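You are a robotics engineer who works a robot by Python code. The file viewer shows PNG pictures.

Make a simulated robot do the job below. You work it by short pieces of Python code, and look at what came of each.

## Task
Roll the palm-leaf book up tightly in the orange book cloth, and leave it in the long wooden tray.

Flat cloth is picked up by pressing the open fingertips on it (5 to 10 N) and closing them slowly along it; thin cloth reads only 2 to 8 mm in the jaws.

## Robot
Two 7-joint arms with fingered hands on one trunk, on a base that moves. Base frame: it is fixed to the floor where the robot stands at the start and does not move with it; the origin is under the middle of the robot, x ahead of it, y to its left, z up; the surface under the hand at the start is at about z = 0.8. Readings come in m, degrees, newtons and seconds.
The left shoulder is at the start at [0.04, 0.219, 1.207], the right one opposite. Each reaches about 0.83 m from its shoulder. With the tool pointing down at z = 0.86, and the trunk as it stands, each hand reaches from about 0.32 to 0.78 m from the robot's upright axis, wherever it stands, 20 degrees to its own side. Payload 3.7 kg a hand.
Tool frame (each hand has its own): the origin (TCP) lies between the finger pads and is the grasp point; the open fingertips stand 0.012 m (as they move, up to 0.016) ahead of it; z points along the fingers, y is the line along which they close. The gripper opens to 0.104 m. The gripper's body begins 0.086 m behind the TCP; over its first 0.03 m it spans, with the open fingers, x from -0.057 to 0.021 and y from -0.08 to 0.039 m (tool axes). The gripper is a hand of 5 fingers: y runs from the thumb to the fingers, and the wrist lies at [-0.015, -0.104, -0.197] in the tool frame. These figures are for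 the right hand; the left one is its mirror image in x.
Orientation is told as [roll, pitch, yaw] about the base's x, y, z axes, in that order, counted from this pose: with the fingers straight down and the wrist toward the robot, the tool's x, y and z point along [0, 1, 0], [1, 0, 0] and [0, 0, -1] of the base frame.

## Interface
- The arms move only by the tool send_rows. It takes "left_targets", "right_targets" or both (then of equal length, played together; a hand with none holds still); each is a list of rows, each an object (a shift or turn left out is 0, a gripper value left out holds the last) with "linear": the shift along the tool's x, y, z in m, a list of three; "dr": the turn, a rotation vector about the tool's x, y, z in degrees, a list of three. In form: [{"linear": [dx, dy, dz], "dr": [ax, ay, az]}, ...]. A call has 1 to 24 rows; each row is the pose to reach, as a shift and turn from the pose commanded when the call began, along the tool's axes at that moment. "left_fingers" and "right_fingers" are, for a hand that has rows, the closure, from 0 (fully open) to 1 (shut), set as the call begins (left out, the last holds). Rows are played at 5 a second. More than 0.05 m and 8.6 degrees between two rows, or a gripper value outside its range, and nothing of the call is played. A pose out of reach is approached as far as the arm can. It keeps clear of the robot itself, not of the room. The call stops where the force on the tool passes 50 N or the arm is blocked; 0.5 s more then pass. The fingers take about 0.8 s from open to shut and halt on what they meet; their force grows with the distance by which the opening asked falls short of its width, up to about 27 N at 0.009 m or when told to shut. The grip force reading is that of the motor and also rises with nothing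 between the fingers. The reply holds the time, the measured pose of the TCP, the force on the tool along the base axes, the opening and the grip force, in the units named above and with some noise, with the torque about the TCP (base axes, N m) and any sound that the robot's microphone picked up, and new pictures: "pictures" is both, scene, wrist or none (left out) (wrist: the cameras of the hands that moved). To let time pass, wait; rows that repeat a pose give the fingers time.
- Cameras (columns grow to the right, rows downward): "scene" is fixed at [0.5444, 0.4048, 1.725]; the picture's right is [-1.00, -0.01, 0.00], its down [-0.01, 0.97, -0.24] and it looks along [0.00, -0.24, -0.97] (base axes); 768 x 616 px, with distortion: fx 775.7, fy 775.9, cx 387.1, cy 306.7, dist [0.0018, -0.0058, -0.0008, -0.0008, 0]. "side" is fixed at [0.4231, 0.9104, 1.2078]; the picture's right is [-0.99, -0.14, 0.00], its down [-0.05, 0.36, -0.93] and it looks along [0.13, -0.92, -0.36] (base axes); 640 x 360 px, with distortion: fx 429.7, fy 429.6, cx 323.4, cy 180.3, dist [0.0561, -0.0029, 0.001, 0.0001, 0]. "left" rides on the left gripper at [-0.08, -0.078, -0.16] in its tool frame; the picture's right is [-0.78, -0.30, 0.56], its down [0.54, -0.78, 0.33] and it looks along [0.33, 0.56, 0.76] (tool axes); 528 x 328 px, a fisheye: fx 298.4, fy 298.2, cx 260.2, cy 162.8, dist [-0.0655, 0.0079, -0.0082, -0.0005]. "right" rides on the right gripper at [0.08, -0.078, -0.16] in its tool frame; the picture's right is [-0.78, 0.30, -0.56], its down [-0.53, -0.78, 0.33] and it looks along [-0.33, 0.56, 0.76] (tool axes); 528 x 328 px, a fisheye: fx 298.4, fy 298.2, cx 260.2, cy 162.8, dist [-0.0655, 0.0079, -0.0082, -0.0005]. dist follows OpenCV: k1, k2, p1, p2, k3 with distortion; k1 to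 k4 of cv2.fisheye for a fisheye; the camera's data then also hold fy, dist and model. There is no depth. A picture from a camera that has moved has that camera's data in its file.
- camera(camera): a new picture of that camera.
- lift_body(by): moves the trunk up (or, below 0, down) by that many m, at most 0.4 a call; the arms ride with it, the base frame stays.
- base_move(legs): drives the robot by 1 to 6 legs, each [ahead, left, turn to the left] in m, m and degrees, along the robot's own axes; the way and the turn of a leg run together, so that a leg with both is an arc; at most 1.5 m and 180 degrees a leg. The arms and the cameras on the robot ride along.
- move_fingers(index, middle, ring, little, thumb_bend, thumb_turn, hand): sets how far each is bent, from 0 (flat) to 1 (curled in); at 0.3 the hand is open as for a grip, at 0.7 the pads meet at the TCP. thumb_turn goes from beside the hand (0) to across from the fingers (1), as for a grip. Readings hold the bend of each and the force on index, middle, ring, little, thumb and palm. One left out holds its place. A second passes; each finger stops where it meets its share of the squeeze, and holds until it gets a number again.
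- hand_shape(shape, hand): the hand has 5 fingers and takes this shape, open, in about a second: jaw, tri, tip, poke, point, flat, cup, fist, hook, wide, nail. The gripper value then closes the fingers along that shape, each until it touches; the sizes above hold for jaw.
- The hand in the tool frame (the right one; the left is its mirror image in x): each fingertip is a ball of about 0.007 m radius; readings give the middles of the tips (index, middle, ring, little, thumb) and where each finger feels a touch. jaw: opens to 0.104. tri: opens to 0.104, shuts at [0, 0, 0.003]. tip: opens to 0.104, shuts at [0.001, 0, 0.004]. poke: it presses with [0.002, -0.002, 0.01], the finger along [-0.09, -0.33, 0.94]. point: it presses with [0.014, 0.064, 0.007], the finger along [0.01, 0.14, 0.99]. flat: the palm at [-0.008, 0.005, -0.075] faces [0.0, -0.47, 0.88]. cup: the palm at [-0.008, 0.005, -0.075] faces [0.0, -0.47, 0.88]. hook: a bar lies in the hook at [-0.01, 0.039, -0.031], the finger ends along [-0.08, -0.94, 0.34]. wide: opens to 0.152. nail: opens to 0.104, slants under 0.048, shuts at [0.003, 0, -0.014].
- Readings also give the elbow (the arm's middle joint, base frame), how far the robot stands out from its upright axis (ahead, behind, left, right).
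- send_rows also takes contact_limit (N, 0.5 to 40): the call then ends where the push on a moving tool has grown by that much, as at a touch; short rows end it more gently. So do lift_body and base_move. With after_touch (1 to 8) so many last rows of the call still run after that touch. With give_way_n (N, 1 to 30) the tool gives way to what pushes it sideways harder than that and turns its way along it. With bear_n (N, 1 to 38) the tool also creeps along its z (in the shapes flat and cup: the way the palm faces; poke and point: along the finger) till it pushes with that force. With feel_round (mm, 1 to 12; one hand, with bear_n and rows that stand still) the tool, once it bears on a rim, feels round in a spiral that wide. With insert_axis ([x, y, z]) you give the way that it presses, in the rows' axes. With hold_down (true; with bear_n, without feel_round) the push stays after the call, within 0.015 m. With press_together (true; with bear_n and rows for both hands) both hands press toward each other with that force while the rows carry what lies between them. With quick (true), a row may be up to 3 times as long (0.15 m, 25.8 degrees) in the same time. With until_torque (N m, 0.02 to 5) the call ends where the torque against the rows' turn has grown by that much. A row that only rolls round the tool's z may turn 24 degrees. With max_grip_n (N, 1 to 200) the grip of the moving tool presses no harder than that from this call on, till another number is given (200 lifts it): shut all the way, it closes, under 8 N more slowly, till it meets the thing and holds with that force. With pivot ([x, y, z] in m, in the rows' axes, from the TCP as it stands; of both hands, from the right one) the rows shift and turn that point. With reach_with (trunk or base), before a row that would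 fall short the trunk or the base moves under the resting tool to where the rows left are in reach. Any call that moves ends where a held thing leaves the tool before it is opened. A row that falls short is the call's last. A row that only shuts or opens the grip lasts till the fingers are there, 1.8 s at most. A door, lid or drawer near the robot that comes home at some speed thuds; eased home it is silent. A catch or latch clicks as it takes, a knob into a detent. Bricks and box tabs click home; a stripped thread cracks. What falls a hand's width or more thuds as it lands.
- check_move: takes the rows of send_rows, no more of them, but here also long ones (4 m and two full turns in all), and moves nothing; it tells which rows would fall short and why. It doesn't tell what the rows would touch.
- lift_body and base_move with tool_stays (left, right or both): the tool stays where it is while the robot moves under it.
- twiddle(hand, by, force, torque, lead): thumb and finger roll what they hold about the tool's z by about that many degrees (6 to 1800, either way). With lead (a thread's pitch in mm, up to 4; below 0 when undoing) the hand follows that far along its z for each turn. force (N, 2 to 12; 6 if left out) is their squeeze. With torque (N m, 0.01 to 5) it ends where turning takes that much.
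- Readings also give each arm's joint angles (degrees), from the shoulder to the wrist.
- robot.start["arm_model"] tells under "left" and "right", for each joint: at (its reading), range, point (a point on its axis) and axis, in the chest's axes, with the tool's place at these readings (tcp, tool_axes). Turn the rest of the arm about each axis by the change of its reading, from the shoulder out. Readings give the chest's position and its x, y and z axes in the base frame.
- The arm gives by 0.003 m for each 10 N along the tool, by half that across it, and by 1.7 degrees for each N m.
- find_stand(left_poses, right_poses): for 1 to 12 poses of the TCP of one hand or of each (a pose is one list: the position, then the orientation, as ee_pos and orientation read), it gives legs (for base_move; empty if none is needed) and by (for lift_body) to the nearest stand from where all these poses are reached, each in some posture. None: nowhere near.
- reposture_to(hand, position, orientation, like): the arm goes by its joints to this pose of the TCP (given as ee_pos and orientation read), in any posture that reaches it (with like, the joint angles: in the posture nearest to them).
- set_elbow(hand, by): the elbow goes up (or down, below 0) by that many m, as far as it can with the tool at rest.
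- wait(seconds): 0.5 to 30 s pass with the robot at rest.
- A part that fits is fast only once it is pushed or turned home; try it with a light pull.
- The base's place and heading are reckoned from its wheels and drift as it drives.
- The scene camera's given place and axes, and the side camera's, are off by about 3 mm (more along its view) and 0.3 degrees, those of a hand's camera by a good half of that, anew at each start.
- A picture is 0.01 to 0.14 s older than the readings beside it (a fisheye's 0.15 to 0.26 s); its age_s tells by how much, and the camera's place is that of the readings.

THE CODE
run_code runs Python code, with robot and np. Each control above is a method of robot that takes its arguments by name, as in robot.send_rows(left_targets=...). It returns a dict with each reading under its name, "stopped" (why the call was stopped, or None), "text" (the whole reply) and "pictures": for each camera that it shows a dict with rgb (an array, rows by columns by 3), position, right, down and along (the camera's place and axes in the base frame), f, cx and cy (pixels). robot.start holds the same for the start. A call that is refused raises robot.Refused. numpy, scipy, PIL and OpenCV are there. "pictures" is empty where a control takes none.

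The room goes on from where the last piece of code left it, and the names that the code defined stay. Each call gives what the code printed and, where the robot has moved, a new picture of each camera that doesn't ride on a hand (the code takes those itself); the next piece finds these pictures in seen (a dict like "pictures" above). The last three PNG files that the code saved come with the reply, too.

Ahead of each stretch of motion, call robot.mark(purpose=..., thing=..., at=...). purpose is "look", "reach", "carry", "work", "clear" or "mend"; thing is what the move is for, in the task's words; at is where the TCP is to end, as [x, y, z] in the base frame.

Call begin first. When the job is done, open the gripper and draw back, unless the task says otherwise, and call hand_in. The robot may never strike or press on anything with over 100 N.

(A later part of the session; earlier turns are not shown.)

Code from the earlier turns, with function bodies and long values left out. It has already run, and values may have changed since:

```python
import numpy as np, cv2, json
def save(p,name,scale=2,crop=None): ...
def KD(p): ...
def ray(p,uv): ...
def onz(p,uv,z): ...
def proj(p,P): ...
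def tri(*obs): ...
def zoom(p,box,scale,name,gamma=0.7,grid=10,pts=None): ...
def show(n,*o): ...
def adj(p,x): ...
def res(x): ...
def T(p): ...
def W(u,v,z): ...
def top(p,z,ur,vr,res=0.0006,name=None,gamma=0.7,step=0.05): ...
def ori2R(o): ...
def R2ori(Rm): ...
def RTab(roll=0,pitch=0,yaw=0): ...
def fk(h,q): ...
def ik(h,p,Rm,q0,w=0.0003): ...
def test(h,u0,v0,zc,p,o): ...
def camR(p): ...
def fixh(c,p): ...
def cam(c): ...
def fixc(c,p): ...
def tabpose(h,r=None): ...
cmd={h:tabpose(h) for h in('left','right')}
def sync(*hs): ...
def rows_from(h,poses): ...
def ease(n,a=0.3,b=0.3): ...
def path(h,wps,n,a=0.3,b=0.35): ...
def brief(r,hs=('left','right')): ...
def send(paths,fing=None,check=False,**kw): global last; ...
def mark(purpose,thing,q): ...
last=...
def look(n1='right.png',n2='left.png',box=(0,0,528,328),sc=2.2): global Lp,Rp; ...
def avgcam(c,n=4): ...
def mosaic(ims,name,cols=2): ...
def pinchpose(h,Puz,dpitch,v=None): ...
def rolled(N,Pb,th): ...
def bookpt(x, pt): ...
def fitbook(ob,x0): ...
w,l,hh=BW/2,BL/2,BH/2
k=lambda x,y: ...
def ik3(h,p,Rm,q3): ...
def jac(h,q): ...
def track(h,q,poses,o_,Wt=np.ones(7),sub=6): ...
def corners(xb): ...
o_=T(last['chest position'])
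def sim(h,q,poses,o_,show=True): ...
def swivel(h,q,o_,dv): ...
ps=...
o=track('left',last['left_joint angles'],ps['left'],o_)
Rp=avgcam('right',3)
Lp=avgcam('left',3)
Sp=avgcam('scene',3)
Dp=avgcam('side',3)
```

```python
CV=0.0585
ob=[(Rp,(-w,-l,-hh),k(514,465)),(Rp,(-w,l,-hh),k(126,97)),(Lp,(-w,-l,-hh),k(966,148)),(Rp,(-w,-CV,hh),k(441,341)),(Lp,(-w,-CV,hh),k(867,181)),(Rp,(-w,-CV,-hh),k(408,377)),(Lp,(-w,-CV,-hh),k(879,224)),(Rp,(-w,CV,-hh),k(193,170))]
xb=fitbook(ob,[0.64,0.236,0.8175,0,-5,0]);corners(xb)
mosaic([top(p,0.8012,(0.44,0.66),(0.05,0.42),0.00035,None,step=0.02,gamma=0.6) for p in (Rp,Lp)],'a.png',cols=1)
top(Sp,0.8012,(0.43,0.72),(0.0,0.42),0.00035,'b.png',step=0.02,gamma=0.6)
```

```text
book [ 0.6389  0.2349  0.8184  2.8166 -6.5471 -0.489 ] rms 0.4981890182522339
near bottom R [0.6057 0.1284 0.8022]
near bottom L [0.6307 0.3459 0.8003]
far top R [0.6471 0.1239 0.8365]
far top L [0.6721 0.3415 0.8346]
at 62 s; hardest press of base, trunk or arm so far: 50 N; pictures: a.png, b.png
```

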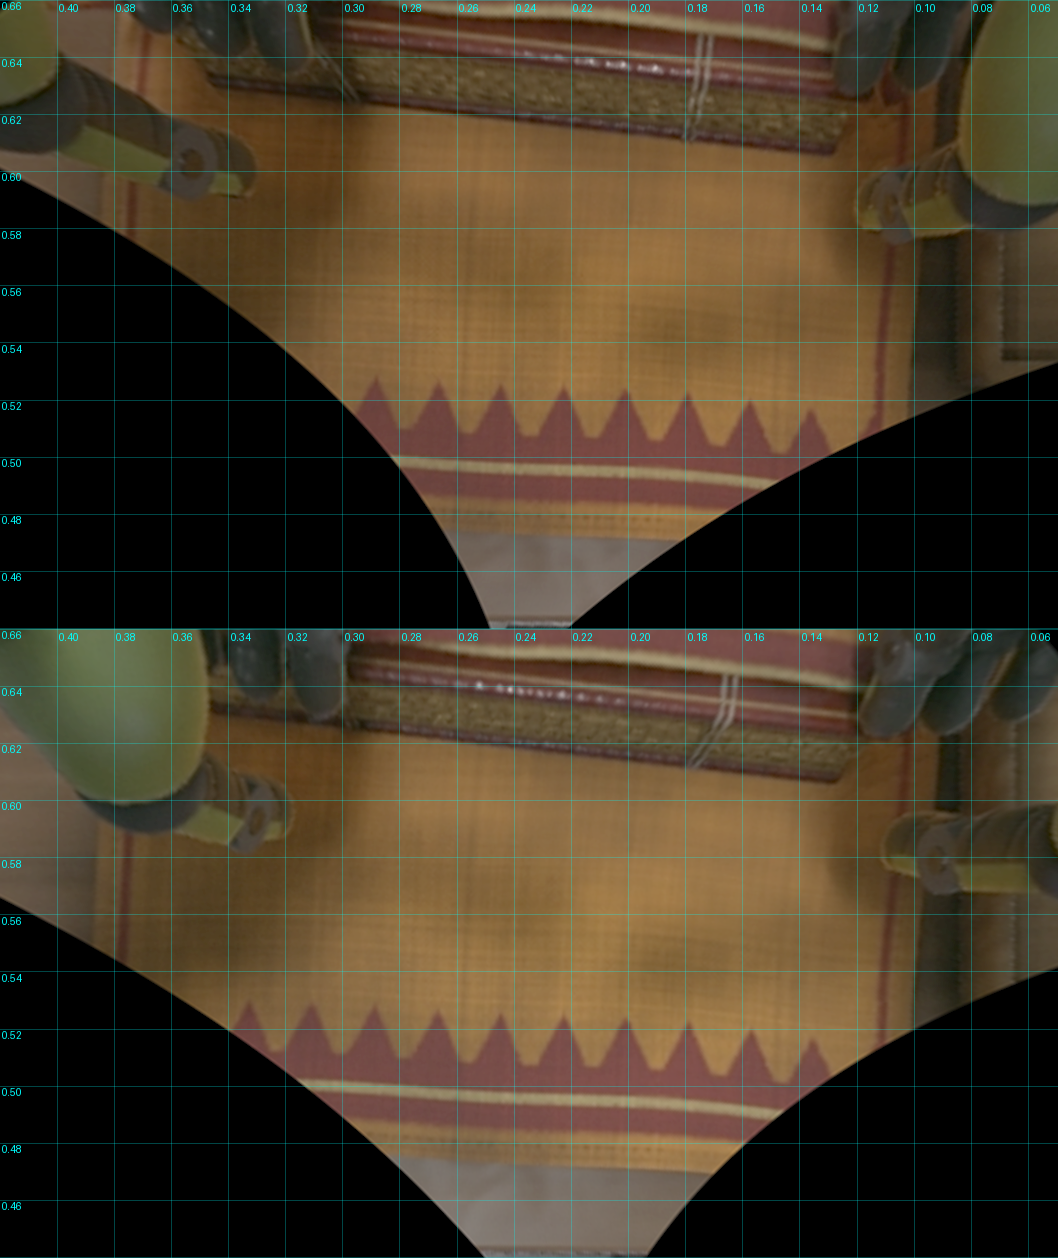

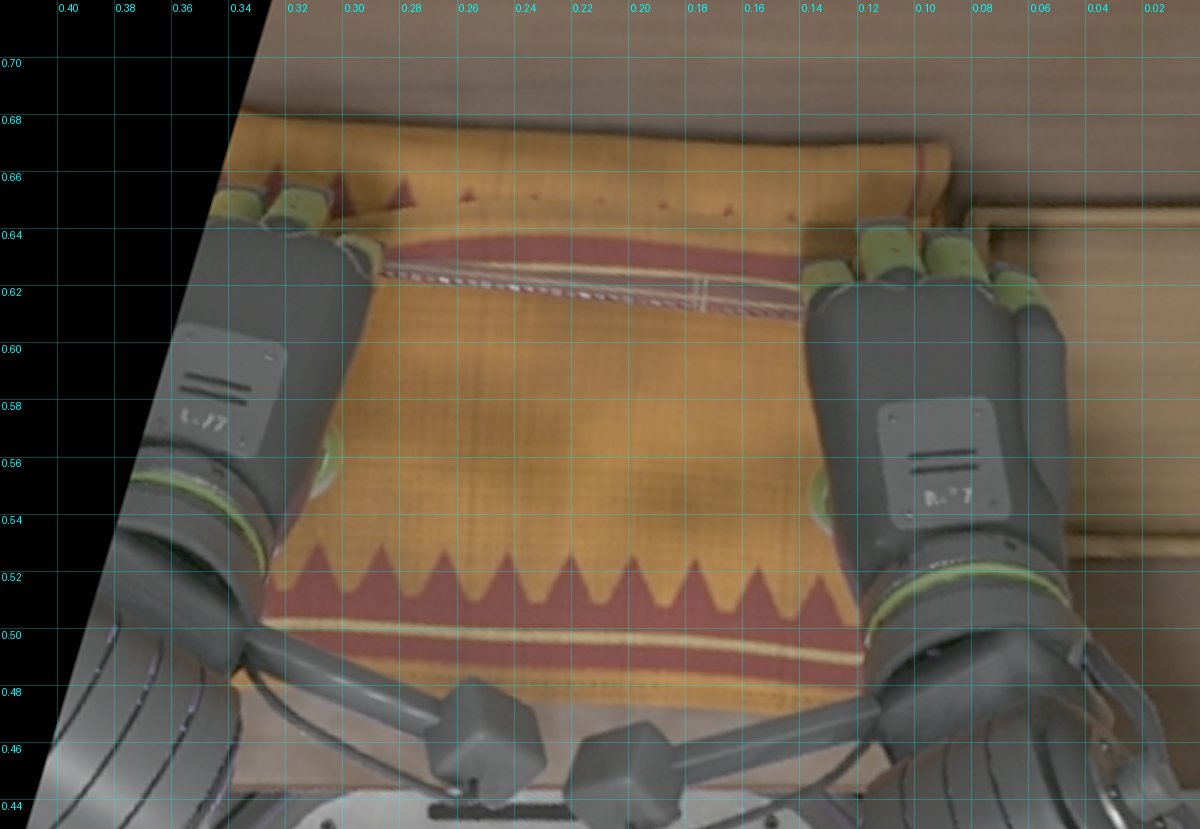

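```python
o_=T(last['chest position']);sync()
res_={}
for h in('left','right'):
    q=np.array(last[h+'_joint angles'])
    for dv in (0.03,0.06,0.09):
        q=sim(h,q,[cmd[h]],o_-[0,dv,0])
    res_[h]=q
o2=o_-[0,0.09,0]
for tk in (0.03,0.06,0.09,0.12,0.15): q=swivel('left',res_['left'],o2,-tk)
print('LEFT')
q=sim('left',q,[(0.58,0.40,0.87,0,0,-6),(0.505,0.345,0.812,0,0,-6),(0.56,0.345,0.90,0,0,-6),(0.70,0.345,0.83,0,10,-6),(0.62,0.42,0.92,0,0,-6)],o2)
for tk in (0,0.03,0.06):
    print('RIGHT',tk)
    q=swivel('right',res_['right'],o2,tk) if tk else res_['right']
    q=sim('right',q,[(0.63,0.195,0.835,0,-25,-3),(0.50,0.135,0.812,0,0,4),(0.56,0.135,0.90,0,0,4),(0.70,0.135,0.83,0,10,4),(0.65,0.24,0.825,0,0,-3),(0.58,0.05,0.89,0,0,0),(0.51,-0.09,0.87,0,0,0),(0.588,-0.09,0.83,0,0,0),(0.58,-0.06,0.93,0,0,0)],o2)
```

```text
left [  0.595   0.307   0.85   -0.9     2.3   -13.3  ] q [ 25.  20. -34. 108.  18. -84.  27.] elbow [0.297 0.522 0.941]
   left [  0.595   0.307   0.85   -0.9     2.3   -13.3  ] q [ 24.  24. -31. 109.  21. -83.  25.] elbow [0.288 0.513 0.945]
   left [  0.595   0.307   0.85   -0.9     2.3   -13.3  ] q [ 22.  28. -29. 110.  25. -81.  23.] elbow [0.278 0.504 0.95 ]
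   right [ 0.587  0.131  0.848  0.1   -3.1    4.   ] q [ 21.  14. -38. 111.   1. -85.  37.] elbow [ 0.28  -0.079  0.922]
   right [ 0.587  0.131  0.848  0.1   -3.1    4.   ] q [ 22.  10. -40. 108.  -2. -86.  38.] elbow [ 0.288 -0.086  0.921]
   right [ 0.587  0.131  0.848  0.1   -3.1    4.   ] q [ 24.   6. -43. 105.  -5. -87.  40.] elbow [ 0.295 -0.093  0.922]
  swivel left [ 19.  21. -22. 110.  21. -84.  16.] [0.269 0.473 0.932]
  swivel left [ 17.  15. -16. 110.  17. -86.   9.] [0.261 0.442 0.919]
  swivel left [ 15.   9. -11. 110.  13. -88.   3.] [0.256 0.413 0.911]
  swivel left [ 14.   4.  -6. 110.  10. -89.  -3.] [0.253 0.383 0.906]
  swivel left [ 14.  -2.  -2. 110.   6. -90. -10.] [0.251 0.352 0.905]
LEFT
   left [ 0.58  0.4   0.87  0.    0.   -6.  ] q [ 12.   4.   9. 116.  11. -92. -11.] elbow [0.238 0.391 0.902]
   left [ 0.505  0.345  0.812  0.     0.    -6.   ] q [ -7.  -3.   3. 125.   4. -81.  -9.] elbow [0.135 0.352 0.891]
   left [ 0.56   0.345  0.9    0.     0.    -6.   ] q [ 12.  -2.   3. 124.   3. -99.  -7.] elbow [0.24  0.355 0.902]
   left [ 0.7    0.345  0.83   0.    10.    -6.   ] q [ 35.  -1.   2.  76.   1. -84.  -7.] elbow [0.352 0.359 0.959]
   left [ 0.62  0.42  0.92  0.    0.   -6.  ] q [ 24.   5.  11. 110.  11. -99. -13.] elbow [0.299 0.399 0.927]
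RIGHT 0
   right [  0.63    0.195   0.835   0.    -25.     -3.   ] q [ 22.  -2. -53.  89. -36. -71.  61.] elbow [ 0.283 -0.045  0.917]
   right [0.5   0.135 0.812 0.    0.    4.   ] q [ 12.   8. -48. 115. -12. -90.  43.] elbow [ 0.231 -0.103  0.899]
   right [0.56  0.135 0.9   0.    0.    4.   ] q [  26.    2.  -41.  113.   -4. -101.   36.] elbow [ 0.305 -0.072  0.927]
   right [ 0.7    0.135  0.83   0.    10.     4.   ] q [ 44.  -5. -33.  63.   7. -80.  28.] elbow [ 0.386 -0.035  0.992]
   right [ 0.65   0.24   0.825  0.     0.    -3.   ] q [ 36. -15. -44.  68. -13. -80.  49.] elbow [0.345 0.022 0.971]
   right [0.58 0.05 0.89 0.   0.   0.  ] q [ 23.  12. -32. 116.   2. -98.  34.] elbow [ 0.292 -0.127  0.925]
   right [ 0.51 -0.09  0.87  0.    0.    0.  ] q [  1.  33. -12. 131.  18. -87.  29.] elbow [ 0.18  -0.241  0.937]
   right [ 0.588 -0.09   0.83   0.     0.     0.   ] q [ 11.  28. -17. 112.  17. -78.  25.] elbow [ 0.229 -0.217  0.933]
   right [ 0.58 -0.06  0.93  0.    0.    0.  ] q [ 23.  26. -18. 122.  19. -99.  28.] elbow [ 0.283 -0.205  0.947]
RIGHT 0.03
  swivel right [ 19.   0. -36. 105. -10. -86.  32.] [ 0.272 -0.063  0.911]
   right [  0.63    0.195   0.835   0.    -25.     -3.   ] q [ 17.  -6. -46.  89. -41. -66.  55.] elbow [ 0.258 -0.023  0.91 ]
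   right [0.5   0.135 0.812 0.    0.    4.   ] q [  6.   2. -41. 115. -17. -88.  35.] elbow [ 0.201 -0.072  0.892]
   right [0.56  0.135 0.9   0.    0.    4.   ] q [  21.   -4.  -35.  113.  -11. -100.   28.] elbow [ 0.282 -0.039  0.917]
   right [ 0.7    0.135  0.83   0.    10.     4.   ] q [ 42.  -9. -25.  63.  -0. -80.  23.] elbow [ 0.375 -0.015  0.986]
   right [ 0.65   0.24   0.825  0.     0.    -3.   ] q [ 33. -19. -36.  68. -20. -78.  44.] elbow [0.328 0.041 0.966]
   right [0.58 0.05 0.89 0.   0.   0.  ] q [ 19.   4. -25. 116.  -4. -97.  24.] elbow [ 0.274 -0.087  0.912]
   right [ 0.51 -0.09  0.87  0.    0.    0.  ] q [ -1.  21.  -5. 131.  14. -91.  17.] elbow [ 0.172 -0.187  0.91 ]
   right [ 0.588 -0.09   0.83   0.     0.     0.   ] q [  9.  19.  -8. 112.  12. -81.  14.] elbow [ 0.222 -0.172  0.912]
   right [ 0.58 -0.06  0.93  0.    0.    0.  ] q [  20.   16.  -11.  122.   12. -102.   18.] elbow [ 0.279 -0.159  0.927]
RIGHT 0.06
  swivel right [ 15.  -6. -31. 105. -15. -84.  24.] [ 0.252 -0.032  0.907]
   right [  0.63    0.195   0.835   0.    -25.     -3.   ] q [ 12. -11. -40.  89. -45. -61.  50.] elbow [0.235 0.    0.908]
   right [0.5   0.135 0.812 0.    0.    4.   ] q [  1.  -4. -36. 115. -21. -85.  27.] elbow [ 0.176 -0.041  0.891]
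   right [0.56  0.135 0.9   0.    0.    4.   ] q [ 17. -10. -30. 113. -16. -98.  20.] elbow [ 0.261 -0.007  0.915]
   right [ 0.7    0.135  0.83   0.    10.     4.   ] q [ 40. -13. -18.  63.  -6. -80.  18.] elbow [0.367 0.005 0.984]
   right [ 0.65   0.24   0.825  0.     0.    -3.   ] q [ 30. -23. -30.  68. -26. -76.  39.] elbow [0.313 0.059 0.966]
   right [0.58 0.05 0.89 0.   0.   0.  ] q [ 16.  -3. -19. 116. -10. -96.  16.] elbow [ 0.259 -0.049  0.907]
   right [ 0.51 -0.09  0.87  0.    0.    0.  ] q [ -1.  12.   1. 131.  10. -93.   7.] elbow [ 0.17  -0.137  0.895]
   right [ 0.588 -0.09   0.83   0.     0.     0.   ] q [  8.  10.  -2. 112.   8. -83.   5.] elbow [ 0.22  -0.13   0.901]
   right [ 0.58 -0.06  0.93  0.    0.    0.  ] q [  19.    8.   -5.  122.    6. -103.    9.] elbow [ 0.276 -0.116  0.916]
at 62 s; hardest press of base, trunk or arm so far: 50 N; pictures: none, as the robot has not moved
```

```python
mark('mend','orange book cloth',cmd['left'])
last=robot.base_move(legs=[[0.0,-0.09,0.0]],tool_stays='both');brief(last)
print(T(np.r_[last['robot x, y, heading'][:2],0]),last['robot x, y, heading'])
if not last['stopped']:
    last=robot.set_elbow(hand='left',by=-0.044);brief(last,['left'])
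    last=robot.set_elbow(hand='right',by=-0.012);brief(last,['right'])
sync();look()
```

```text
t 64.0 stopped None
left pose [  0.5963   0.3089   0.8496  -1.       2.3    -13.4   ] F [ 0.1 -0.1  0.3] w 0.0216 gf 0.3 ff [0.1, 0.0, 0.0, 0.1, 0.1, 0.0] 
   q [22.0, 27.5, -28.2, 110.0, 24.3, -81.3, 22.9] elbow [0.282 0.507 0.949]
right pose [ 0.5882  0.1319  0.8468  0.2    -3.1     4.    ] F [-0.2 -0.6  0.2] w 0.0199 gf 0.1 ff [0.1, 0.0, 0.0, 0.1, 0.0, 0.0] 
   q [24.0, 6.4, -43.2, 104.9, -4.2, -86.7, 39.8] elbow [ 0.292 -0.092  0.924]
['hardest press of base, trunk or arm so far: 50 N', 'stops so far: 1']
[0.1161 0.1562 0.    ] [0.0637, 0.1839, 16.9]
t 65.0 stopped None
left pose [  0.5951   0.3088   0.8483  -1.1      2.3    -13.3   ] F [ 0.8 -0.5  0.2] w 0.0216 gf 0.0 ff [0.0, 0.1, 0.1, 0.0, 0.0, 0.0] 
   q [15.2, 8.9, -10.4, 110.0, 12.8, -88.1, 2.7] elbow [0.255 0.414 0.908]
['hardest press of base, trunk or arm so far: 50 N', 'stops so far: 1']
t 65.8 stopped None
right pose [ 0.5883  0.134   0.847   0.1    -3.1     4.    ] F [-0.   0.9  0. ] w 0.0199 gf 0.1 ff [0.0, 0.0, 0.0, 0.0, 0.1, 0.0] 
   q [20.5, 2.4, -38.3, 104.9, -7.7, -86.0, 33.9] elbow [ 0.273 -0.071  0.915]
['hardest press of base, trunk or arm so far: 50 N', 'stops so far: 1']
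at 66 s; hardest press of base, trunk or arm so far: 50 N; pictures: scene, side, right.png, left.png
```

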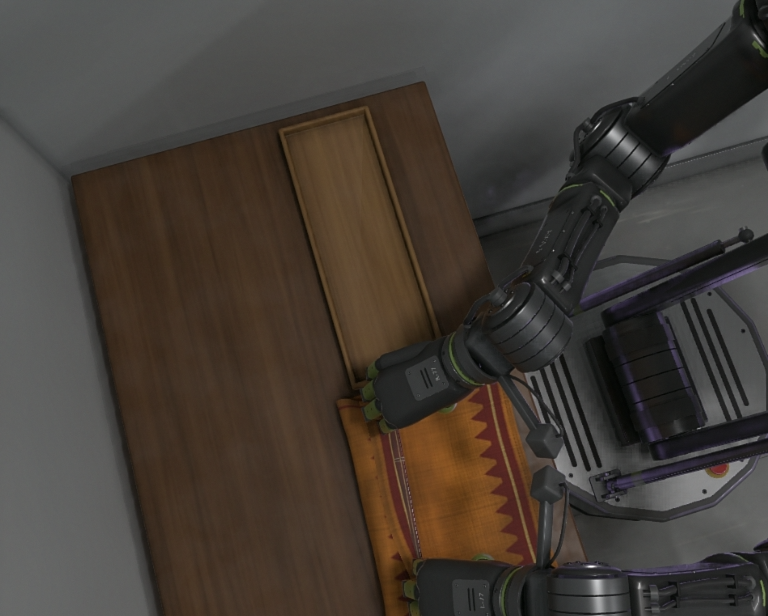

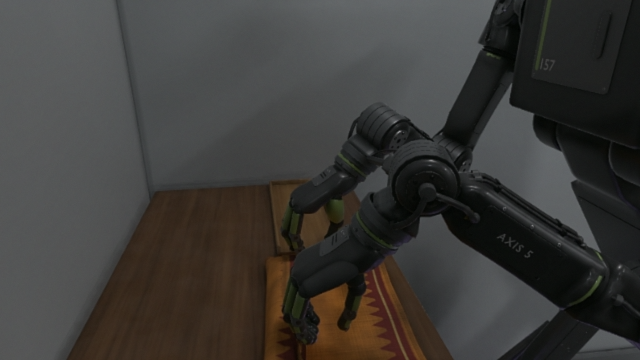

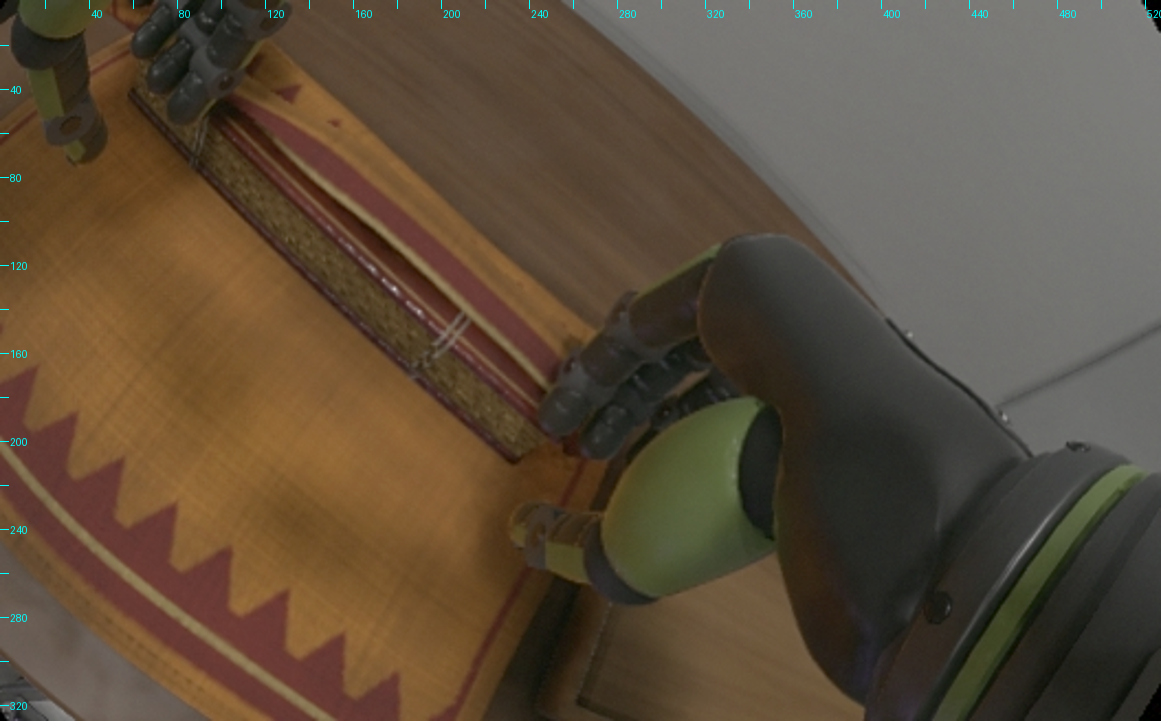

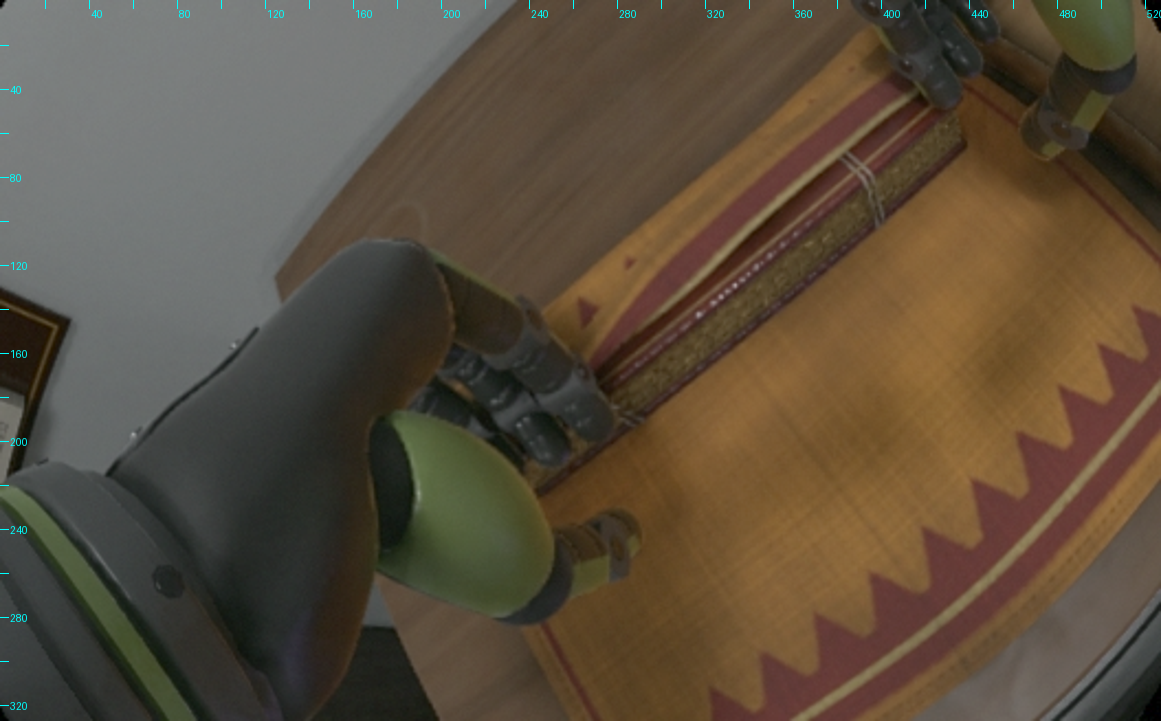

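```python
o_=T(last['chest position'])
GS=np.array([0.6195,0.19,0.8365,0,-35,-6])
pr=path('right',[[0.593,0.150,0.856,0,-14,1],[0.608,0.18,0.852,0,-30,-4.5],GS],10,a=0.35,b=0.45)
pl=path('left',[[0.585,0.35,0.862,0,1,-9],[0.565,0.405,0.875,0,0,-6]],10,a=0.2,b=0.5)
for h,p_ in(('right',pr),('left',pl)):
    o=track(h,last[h+'_joint angles'],p_,o_);print(h,np.round(o[-1][0]),np.round([x[1] for x in o][::3],3))
q=sim('left',o[-1][0],[(0.505,0.345,0.812,0,0,-6)],o_)
send({'right':pr,'left':pl},check=True)
```

```text
right [ 15.  -3. -53.  89. -54. -66.  69.] [[ 0.278 -0.07   0.913]
 [ 0.256 -0.063  0.905]
 [ 0.244 -0.043  0.902]
 [ 0.246 -0.038  0.903]]
left [  9.  17.   2. 119.  19. -90.   2.] [[0.255 0.416 0.909]
 [0.241 0.433 0.908]
 [0.226 0.452 0.909]
 [0.22  0.459 0.91 ]]
   left [ 0.505  0.345  0.812  0.     0.    -6.   ] q [ -6.  10.  -6. 125.   7. -80.   6.] elbow [0.138 0.424 0.894]
right max step 0.01149587413089364 6.003000627239917
left max step 0.015132308467132287 1.565117467557956
every row is in reach
left fingertips at the last pose, as now bent (base frame): [[0.436, 0.553, 0.872], [0.434, 0.57, 0.872], [0.43, 0.586, 0.876], [0.429, 0.601, 0.888], [0.4, 0.552, 0.873]]
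right fingertips at the last pose, as now bent (base frame): [[0.549, 0.375, 0.843], [0.553, 0.358, 0.843], [0.554, 0.341, 0.845], [0.552, 0.327, 0.857], [0.52, 0.363, 0.822]]
at 66 s; hardest press of base, trunk or arm so far: 50 N; pictures: scene, side
```

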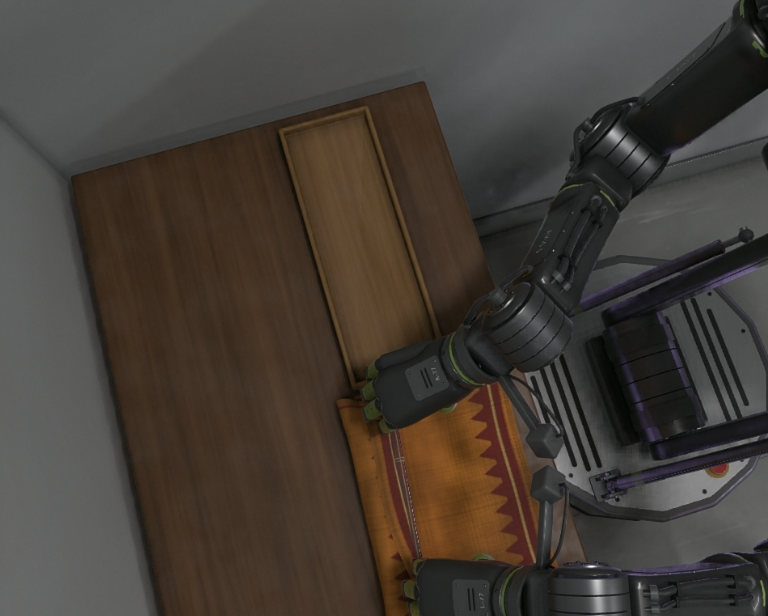

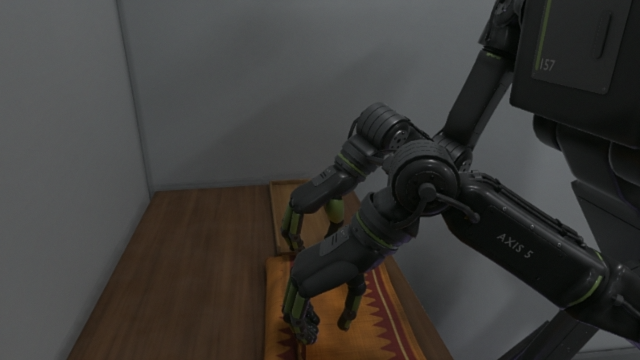

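```python
pr=path('right',[[0.589,0.146,0.857,0,-12,1.5],[0.607,0.179,0.854,0,-30,-4.5],GS],10,a=0.35,b=0.45)
pl=path('left',[[0.595,0.335,0.875,-0.5,1,-9],[0.595,0.355,0.89,0,0,-6]],10,a=0.15,b=0.6)
o=track('left',last['left_joint angles'],pl,o_);print(np.round([x[1] for x in o][::3],3))
send({'right':pr,'left':pl},check=True)
mark('mend','hem of the orange book cloth',GS)
r=send({'right':pr,'left':pl},{'right':0.69})
if not r['stopped']:
    sync('right');g=np.r_[GS[:2],cmd['right'][2],GS[3:]]
    r=send({'right':[g+[-0.001,0,-0.001,0,0,0]]*3},bear_n=3)
print(r['right_fingertips'],r.get('right_touch'),r['right_torque'])
look()
```

```text
[[0.256 0.415 0.91 ]
 [0.259 0.421 0.911]
 [0.261 0.427 0.913]
 [0.261 0.429 0.914]]
right max step 0.012223857991928601 6.273653136373258
left max step 0.009267697379261737 1.1540679641098117
every row is in reach
left fingertips at the last pose, as now bent (base frame): [[0.48, 0.514, 0.887], [0.477, 0.531, 0.887], [0.474, 0.548, 0.891], [0.473, 0.563, 0.903], [0.443, 0.513, 0.888]]
right fingertips at the last pose, as now bent (base frame): [[0.549, 0.375, 0.843], [0.553, 0.358, 0.843], [0.554, 0.341, 0.845], [0.552, 0.327, 0.857], [0.52, 0.363, 0.822]]
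t 68.8 stopped None
right pose [  0.6189   0.1896   0.8356   0.     -34.7     -5.7   ] F [-0.5 -0.2  0. ] w 0.0284 gf 0.0 ff [0.1, 0.1, 0.0, 0.1, 0.3, 0.0] 
   q [18.9, 0.4, -58.1, 90.1, -49.9, -69.4, 72.0] elbow [ 0.26  -0.056  0.91 ]
left pose [ 0.5959  0.3556  0.8913 -0.     -0.1    -6.3   ] F [ 0.2  0.2 -0.1] w 0.0216 gf 0.1 ff [0.1, 0.1, 0.0, 0.0, 0.0, 0.0] 
   q [16.7, 14.5, -7.8, 116.2, 13.9, -93.0, 8.7] elbow [0.263 0.447 0.918]
["left joints allow a turn about the tool's z of: [210.0, -80.0]", "right joints allow a turn about the tool's z of: [10.0, -280.0]", 'hardest press of base, trunk or arm so far: 50 N', 'stops so far: 1']
t 70.2 stopped None
right pose [  0.6192   0.1879   0.8324  -0.2    -35.2     -5.9   ] F [-1.4  0.5  4.1] w 0.0334 gf 0.1 ff [0.0, 0.0, 0.1, 0.1, 0.1, 0.0] 
   q [18.8, 0.2, -58.2, 89.0, -51.0, -69.1, 72.9] elbow [ 0.261 -0.053  0.91 ]
["right joints allow a turn about the tool's z of: [10.0, -280.0]", 'hardest press of base, trunk or arm so far: 50 N', 'stops so far: 1']
[[0.0058, 0.0227, 0.0041], [-0.0105, 0.0244, 0.0037], [-0.029, 0.0239, 0.0004], [-0.0413, 0.0241, -0.012], [0.0006, -0.0242, 0.0032]] None [0.01, -0.11, 0.02]
at 70 s; hardest press of base, trunk or arm so far: 50 N; pictures: scene, side, right.png, left.png
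```

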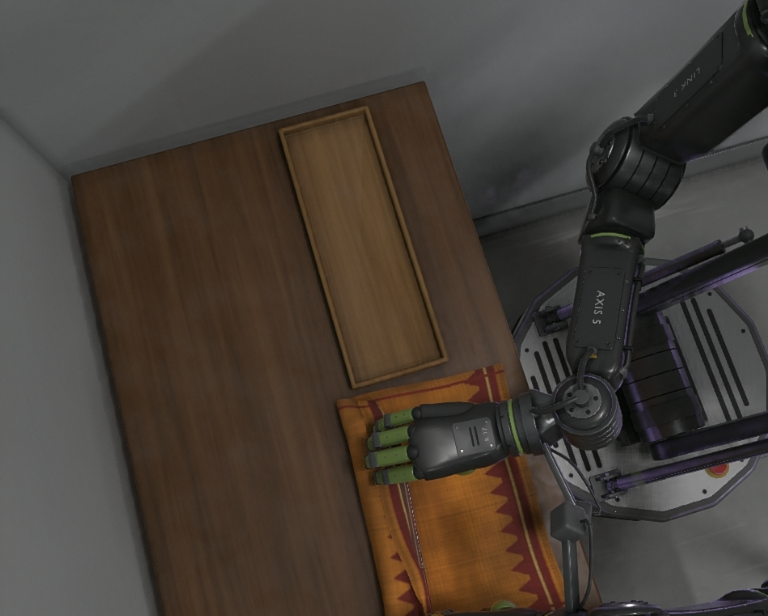

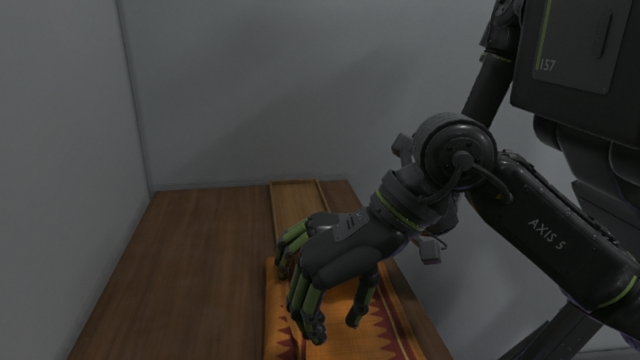

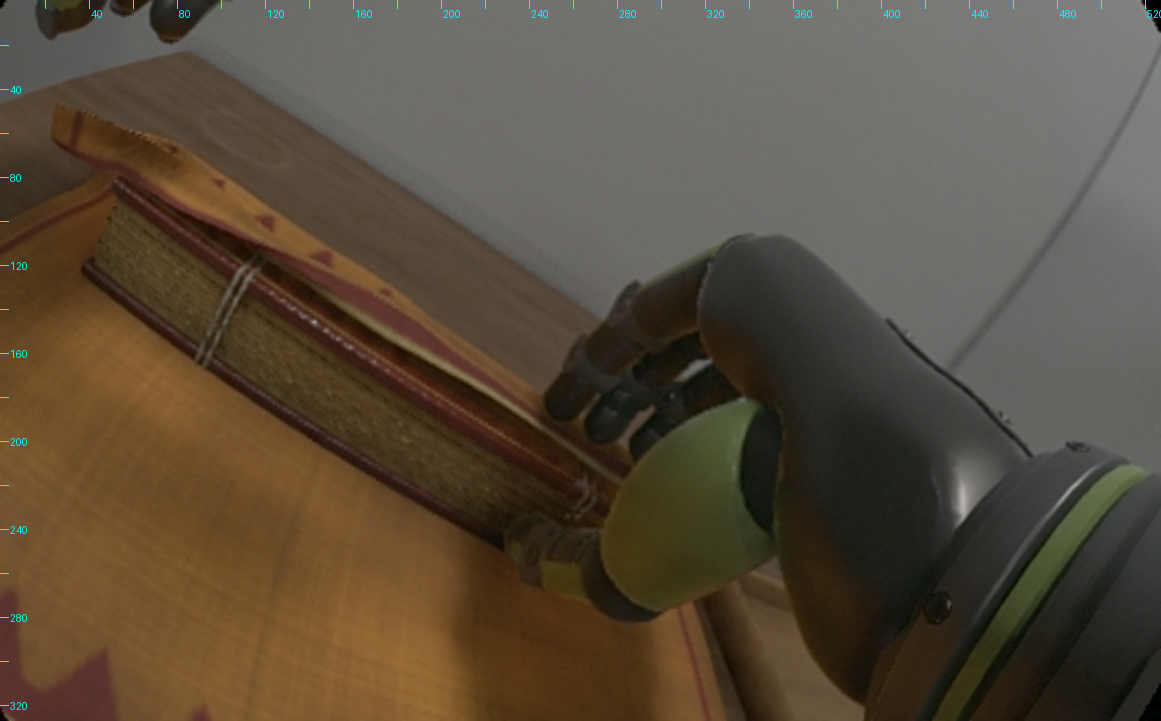

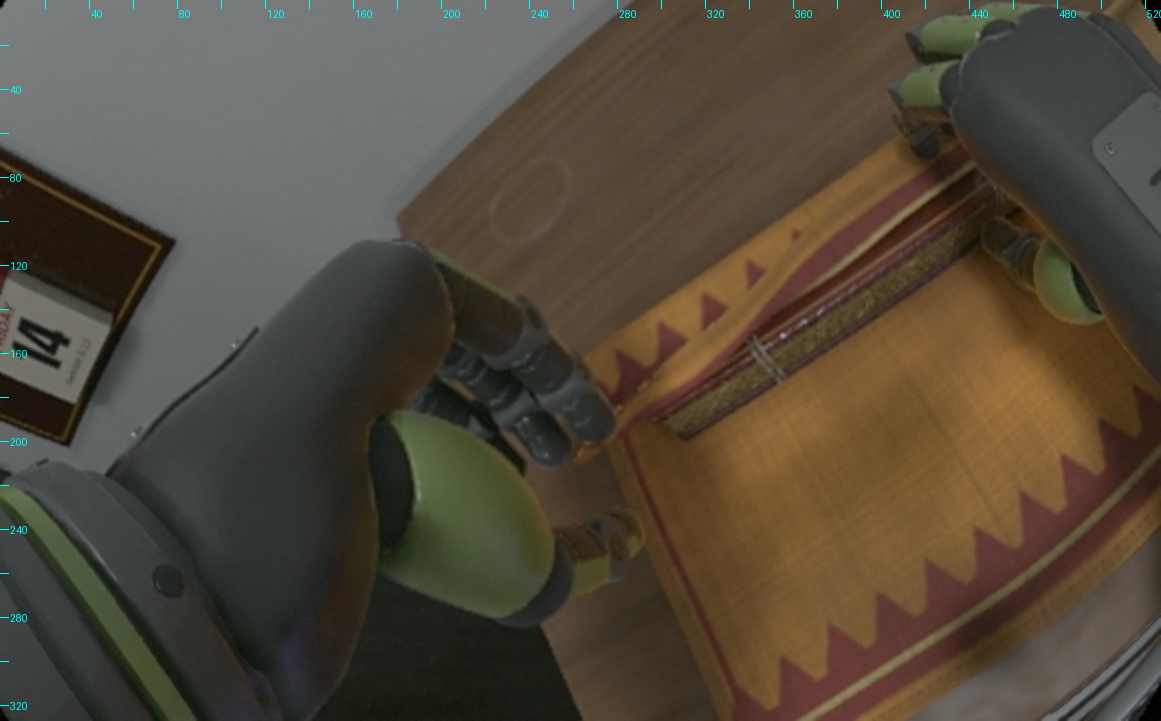

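```python
m=tabpose('right');cmd['right']=m.copy()
def gest(s):
    Dd=0.048-0.026*s;o=[0,-35.2-13*s,-5.9];F=np.array([0.641-0.009*s,0.185+0.0009*s,0.8425])
    return np.r_[F-ori2R(o)@np.array([0,Dd/2-0.0005,0.004]),o]
d0=m-gest(0);print(d0)
pr=[gest(s)+d0 for s in (0.2,0.45,0.7,0.9,1.0)];print(np.round(pr,4))
mark('mend','hem of the orange book cloth',pr[-1])
r=send({'right':pr},{'right':0.93},bear_n=3,max_grip_n=5)
print(r['right_fingertips'],r.get('right_touch'),r['right_torque'])
look()
```

```text
[-0.0004  0.0007  0.0002 -0.2     0.      0.    ]
[[  0.6199   0.1878   0.833   -0.2    -37.8     -5.9   ]
 [  0.6207   0.1877   0.8341  -0.2    -41.05    -5.9   ]
 [  0.6212   0.1877   0.8355  -0.2    -44.3     -5.9   ]
 [  0.6215   0.1876   0.8368  -0.2    -46.9     -5.9   ]
 [  0.6216   0.1876   0.8375  -0.2    -48.2     -5.9   ]]
t 71.7 stopped None
right pose [  0.6221   0.1879   0.8377  -0.1    -48.      -6.3   ] F [-0.9 -0.   1.1] w 0.0126 gf 4.7 ff [0.1, 0.1, 0.0, 0.0, 1.1, 0.0] 
   q [18.3, 1.2, -62.9, 83.2, -67.7, -67.7, 87.3] elbow [ 0.257 -0.056  0.908]
["right joints allow a turn about the tool's z of: [20.0, -280.0]", 'hardest press of base, trunk or arm so far: 50 N', 'stops so far: 1']
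[[0.0063, 0.0118, 0.0038], [-0.0114, 0.0124, 0.0035], [-0.0279, 0.008, 0.0003], [-0.0432, 0.0099, -0.012], [0.0018, -0.0104, 0.0011]] [None, None, None, None, [0.001, -0.0044, 0.0065]] [0.04, 0.0, 0.0]
at 73 s; hardest press of base, trunk or arm so far: 50 N; pictures: scene, side, right.png, left.png
```

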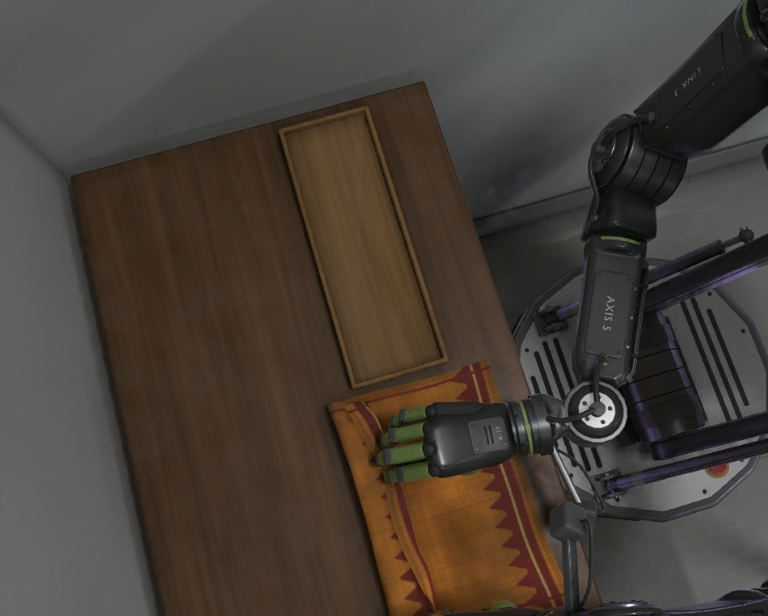

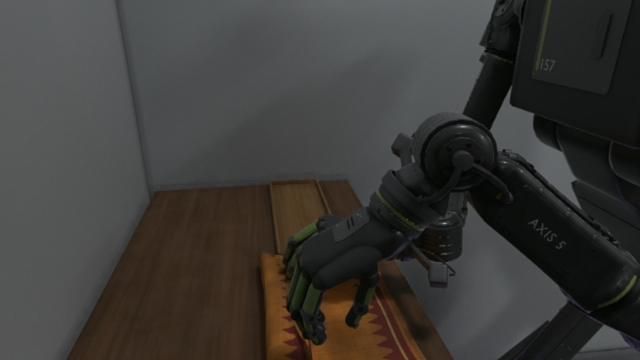

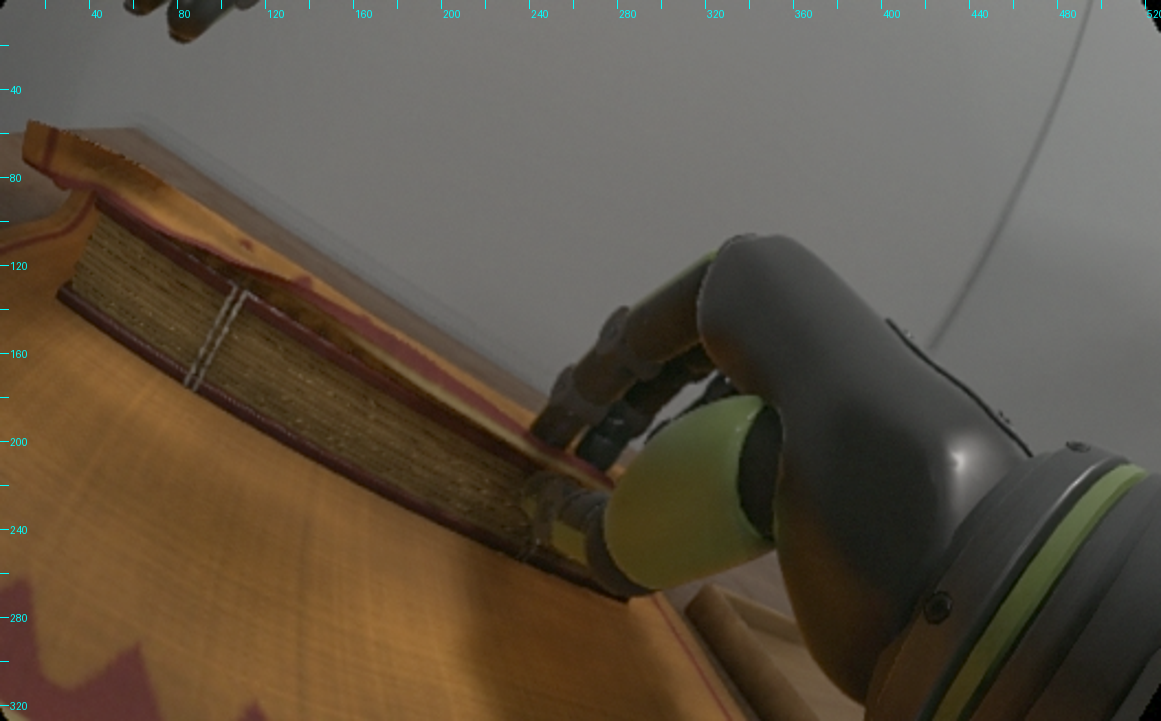

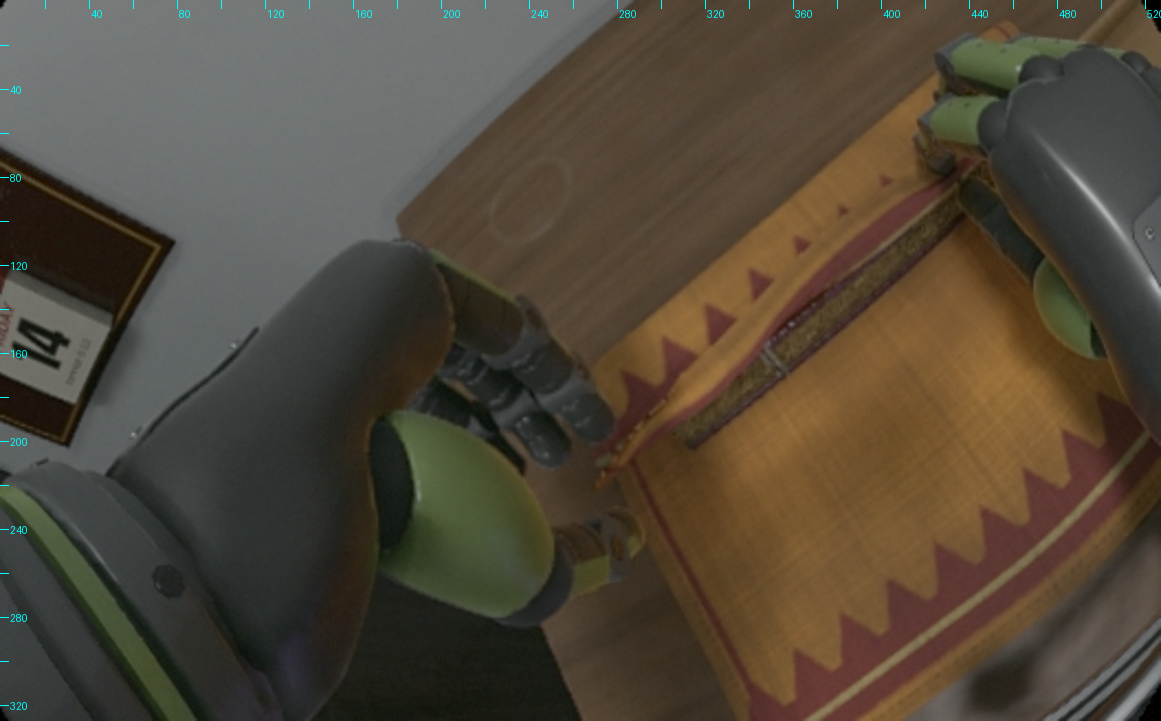

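```python
Rp=avgcam('right',2);Lp=avgcam('left',2);Sp=avgcam('scene',2)
mosaic([top(p,0.836,(0.59,0.71),(0.06,0.41),0.0003,None,step=0.02,gamma=0.6) for p in (Lp,Sp)],'a.png',cols=1)
top(Sp,0.8012,(0.43,0.72),(0.04,0.42),0.00035,'b.png',step=0.02,gamma=0.6)
zoom(Rp,(0,40,320,290),3.8,'c.png',0.5)
ob=[(Rp,(-w,l,-hh),k(56,298)),(Rp,(-w,CV,-hh),k(189,390)),(Rp,(-w,CV,hh),k(241,288)),(Rp,(-w,-CV,-hh),k(524,560)),(Lp,(-w,l,-hh),k(691,451)),(Lp,(-w,CV,-hh),k(785,377))]
xb=fitbook(ob,[0.645,0.236,0.8175,0,0,0]);corners(xb)
```

```text
book [ 0.647   0.2374  0.8202 -3.7177  0.1469 -0.7853] rms 0.3637607795095471
near bottom R [0.6246 0.1277 0.807 ]
near bottom L [0.6241 0.3466 0.804 ]
far top R [0.6699 0.1282 0.8363]
far top L [0.6694 0.3472 0.8333]
at 79 s; hardest press of base, trunk or arm so far: 50 N; pictures: a.png, b.png, c.png
```

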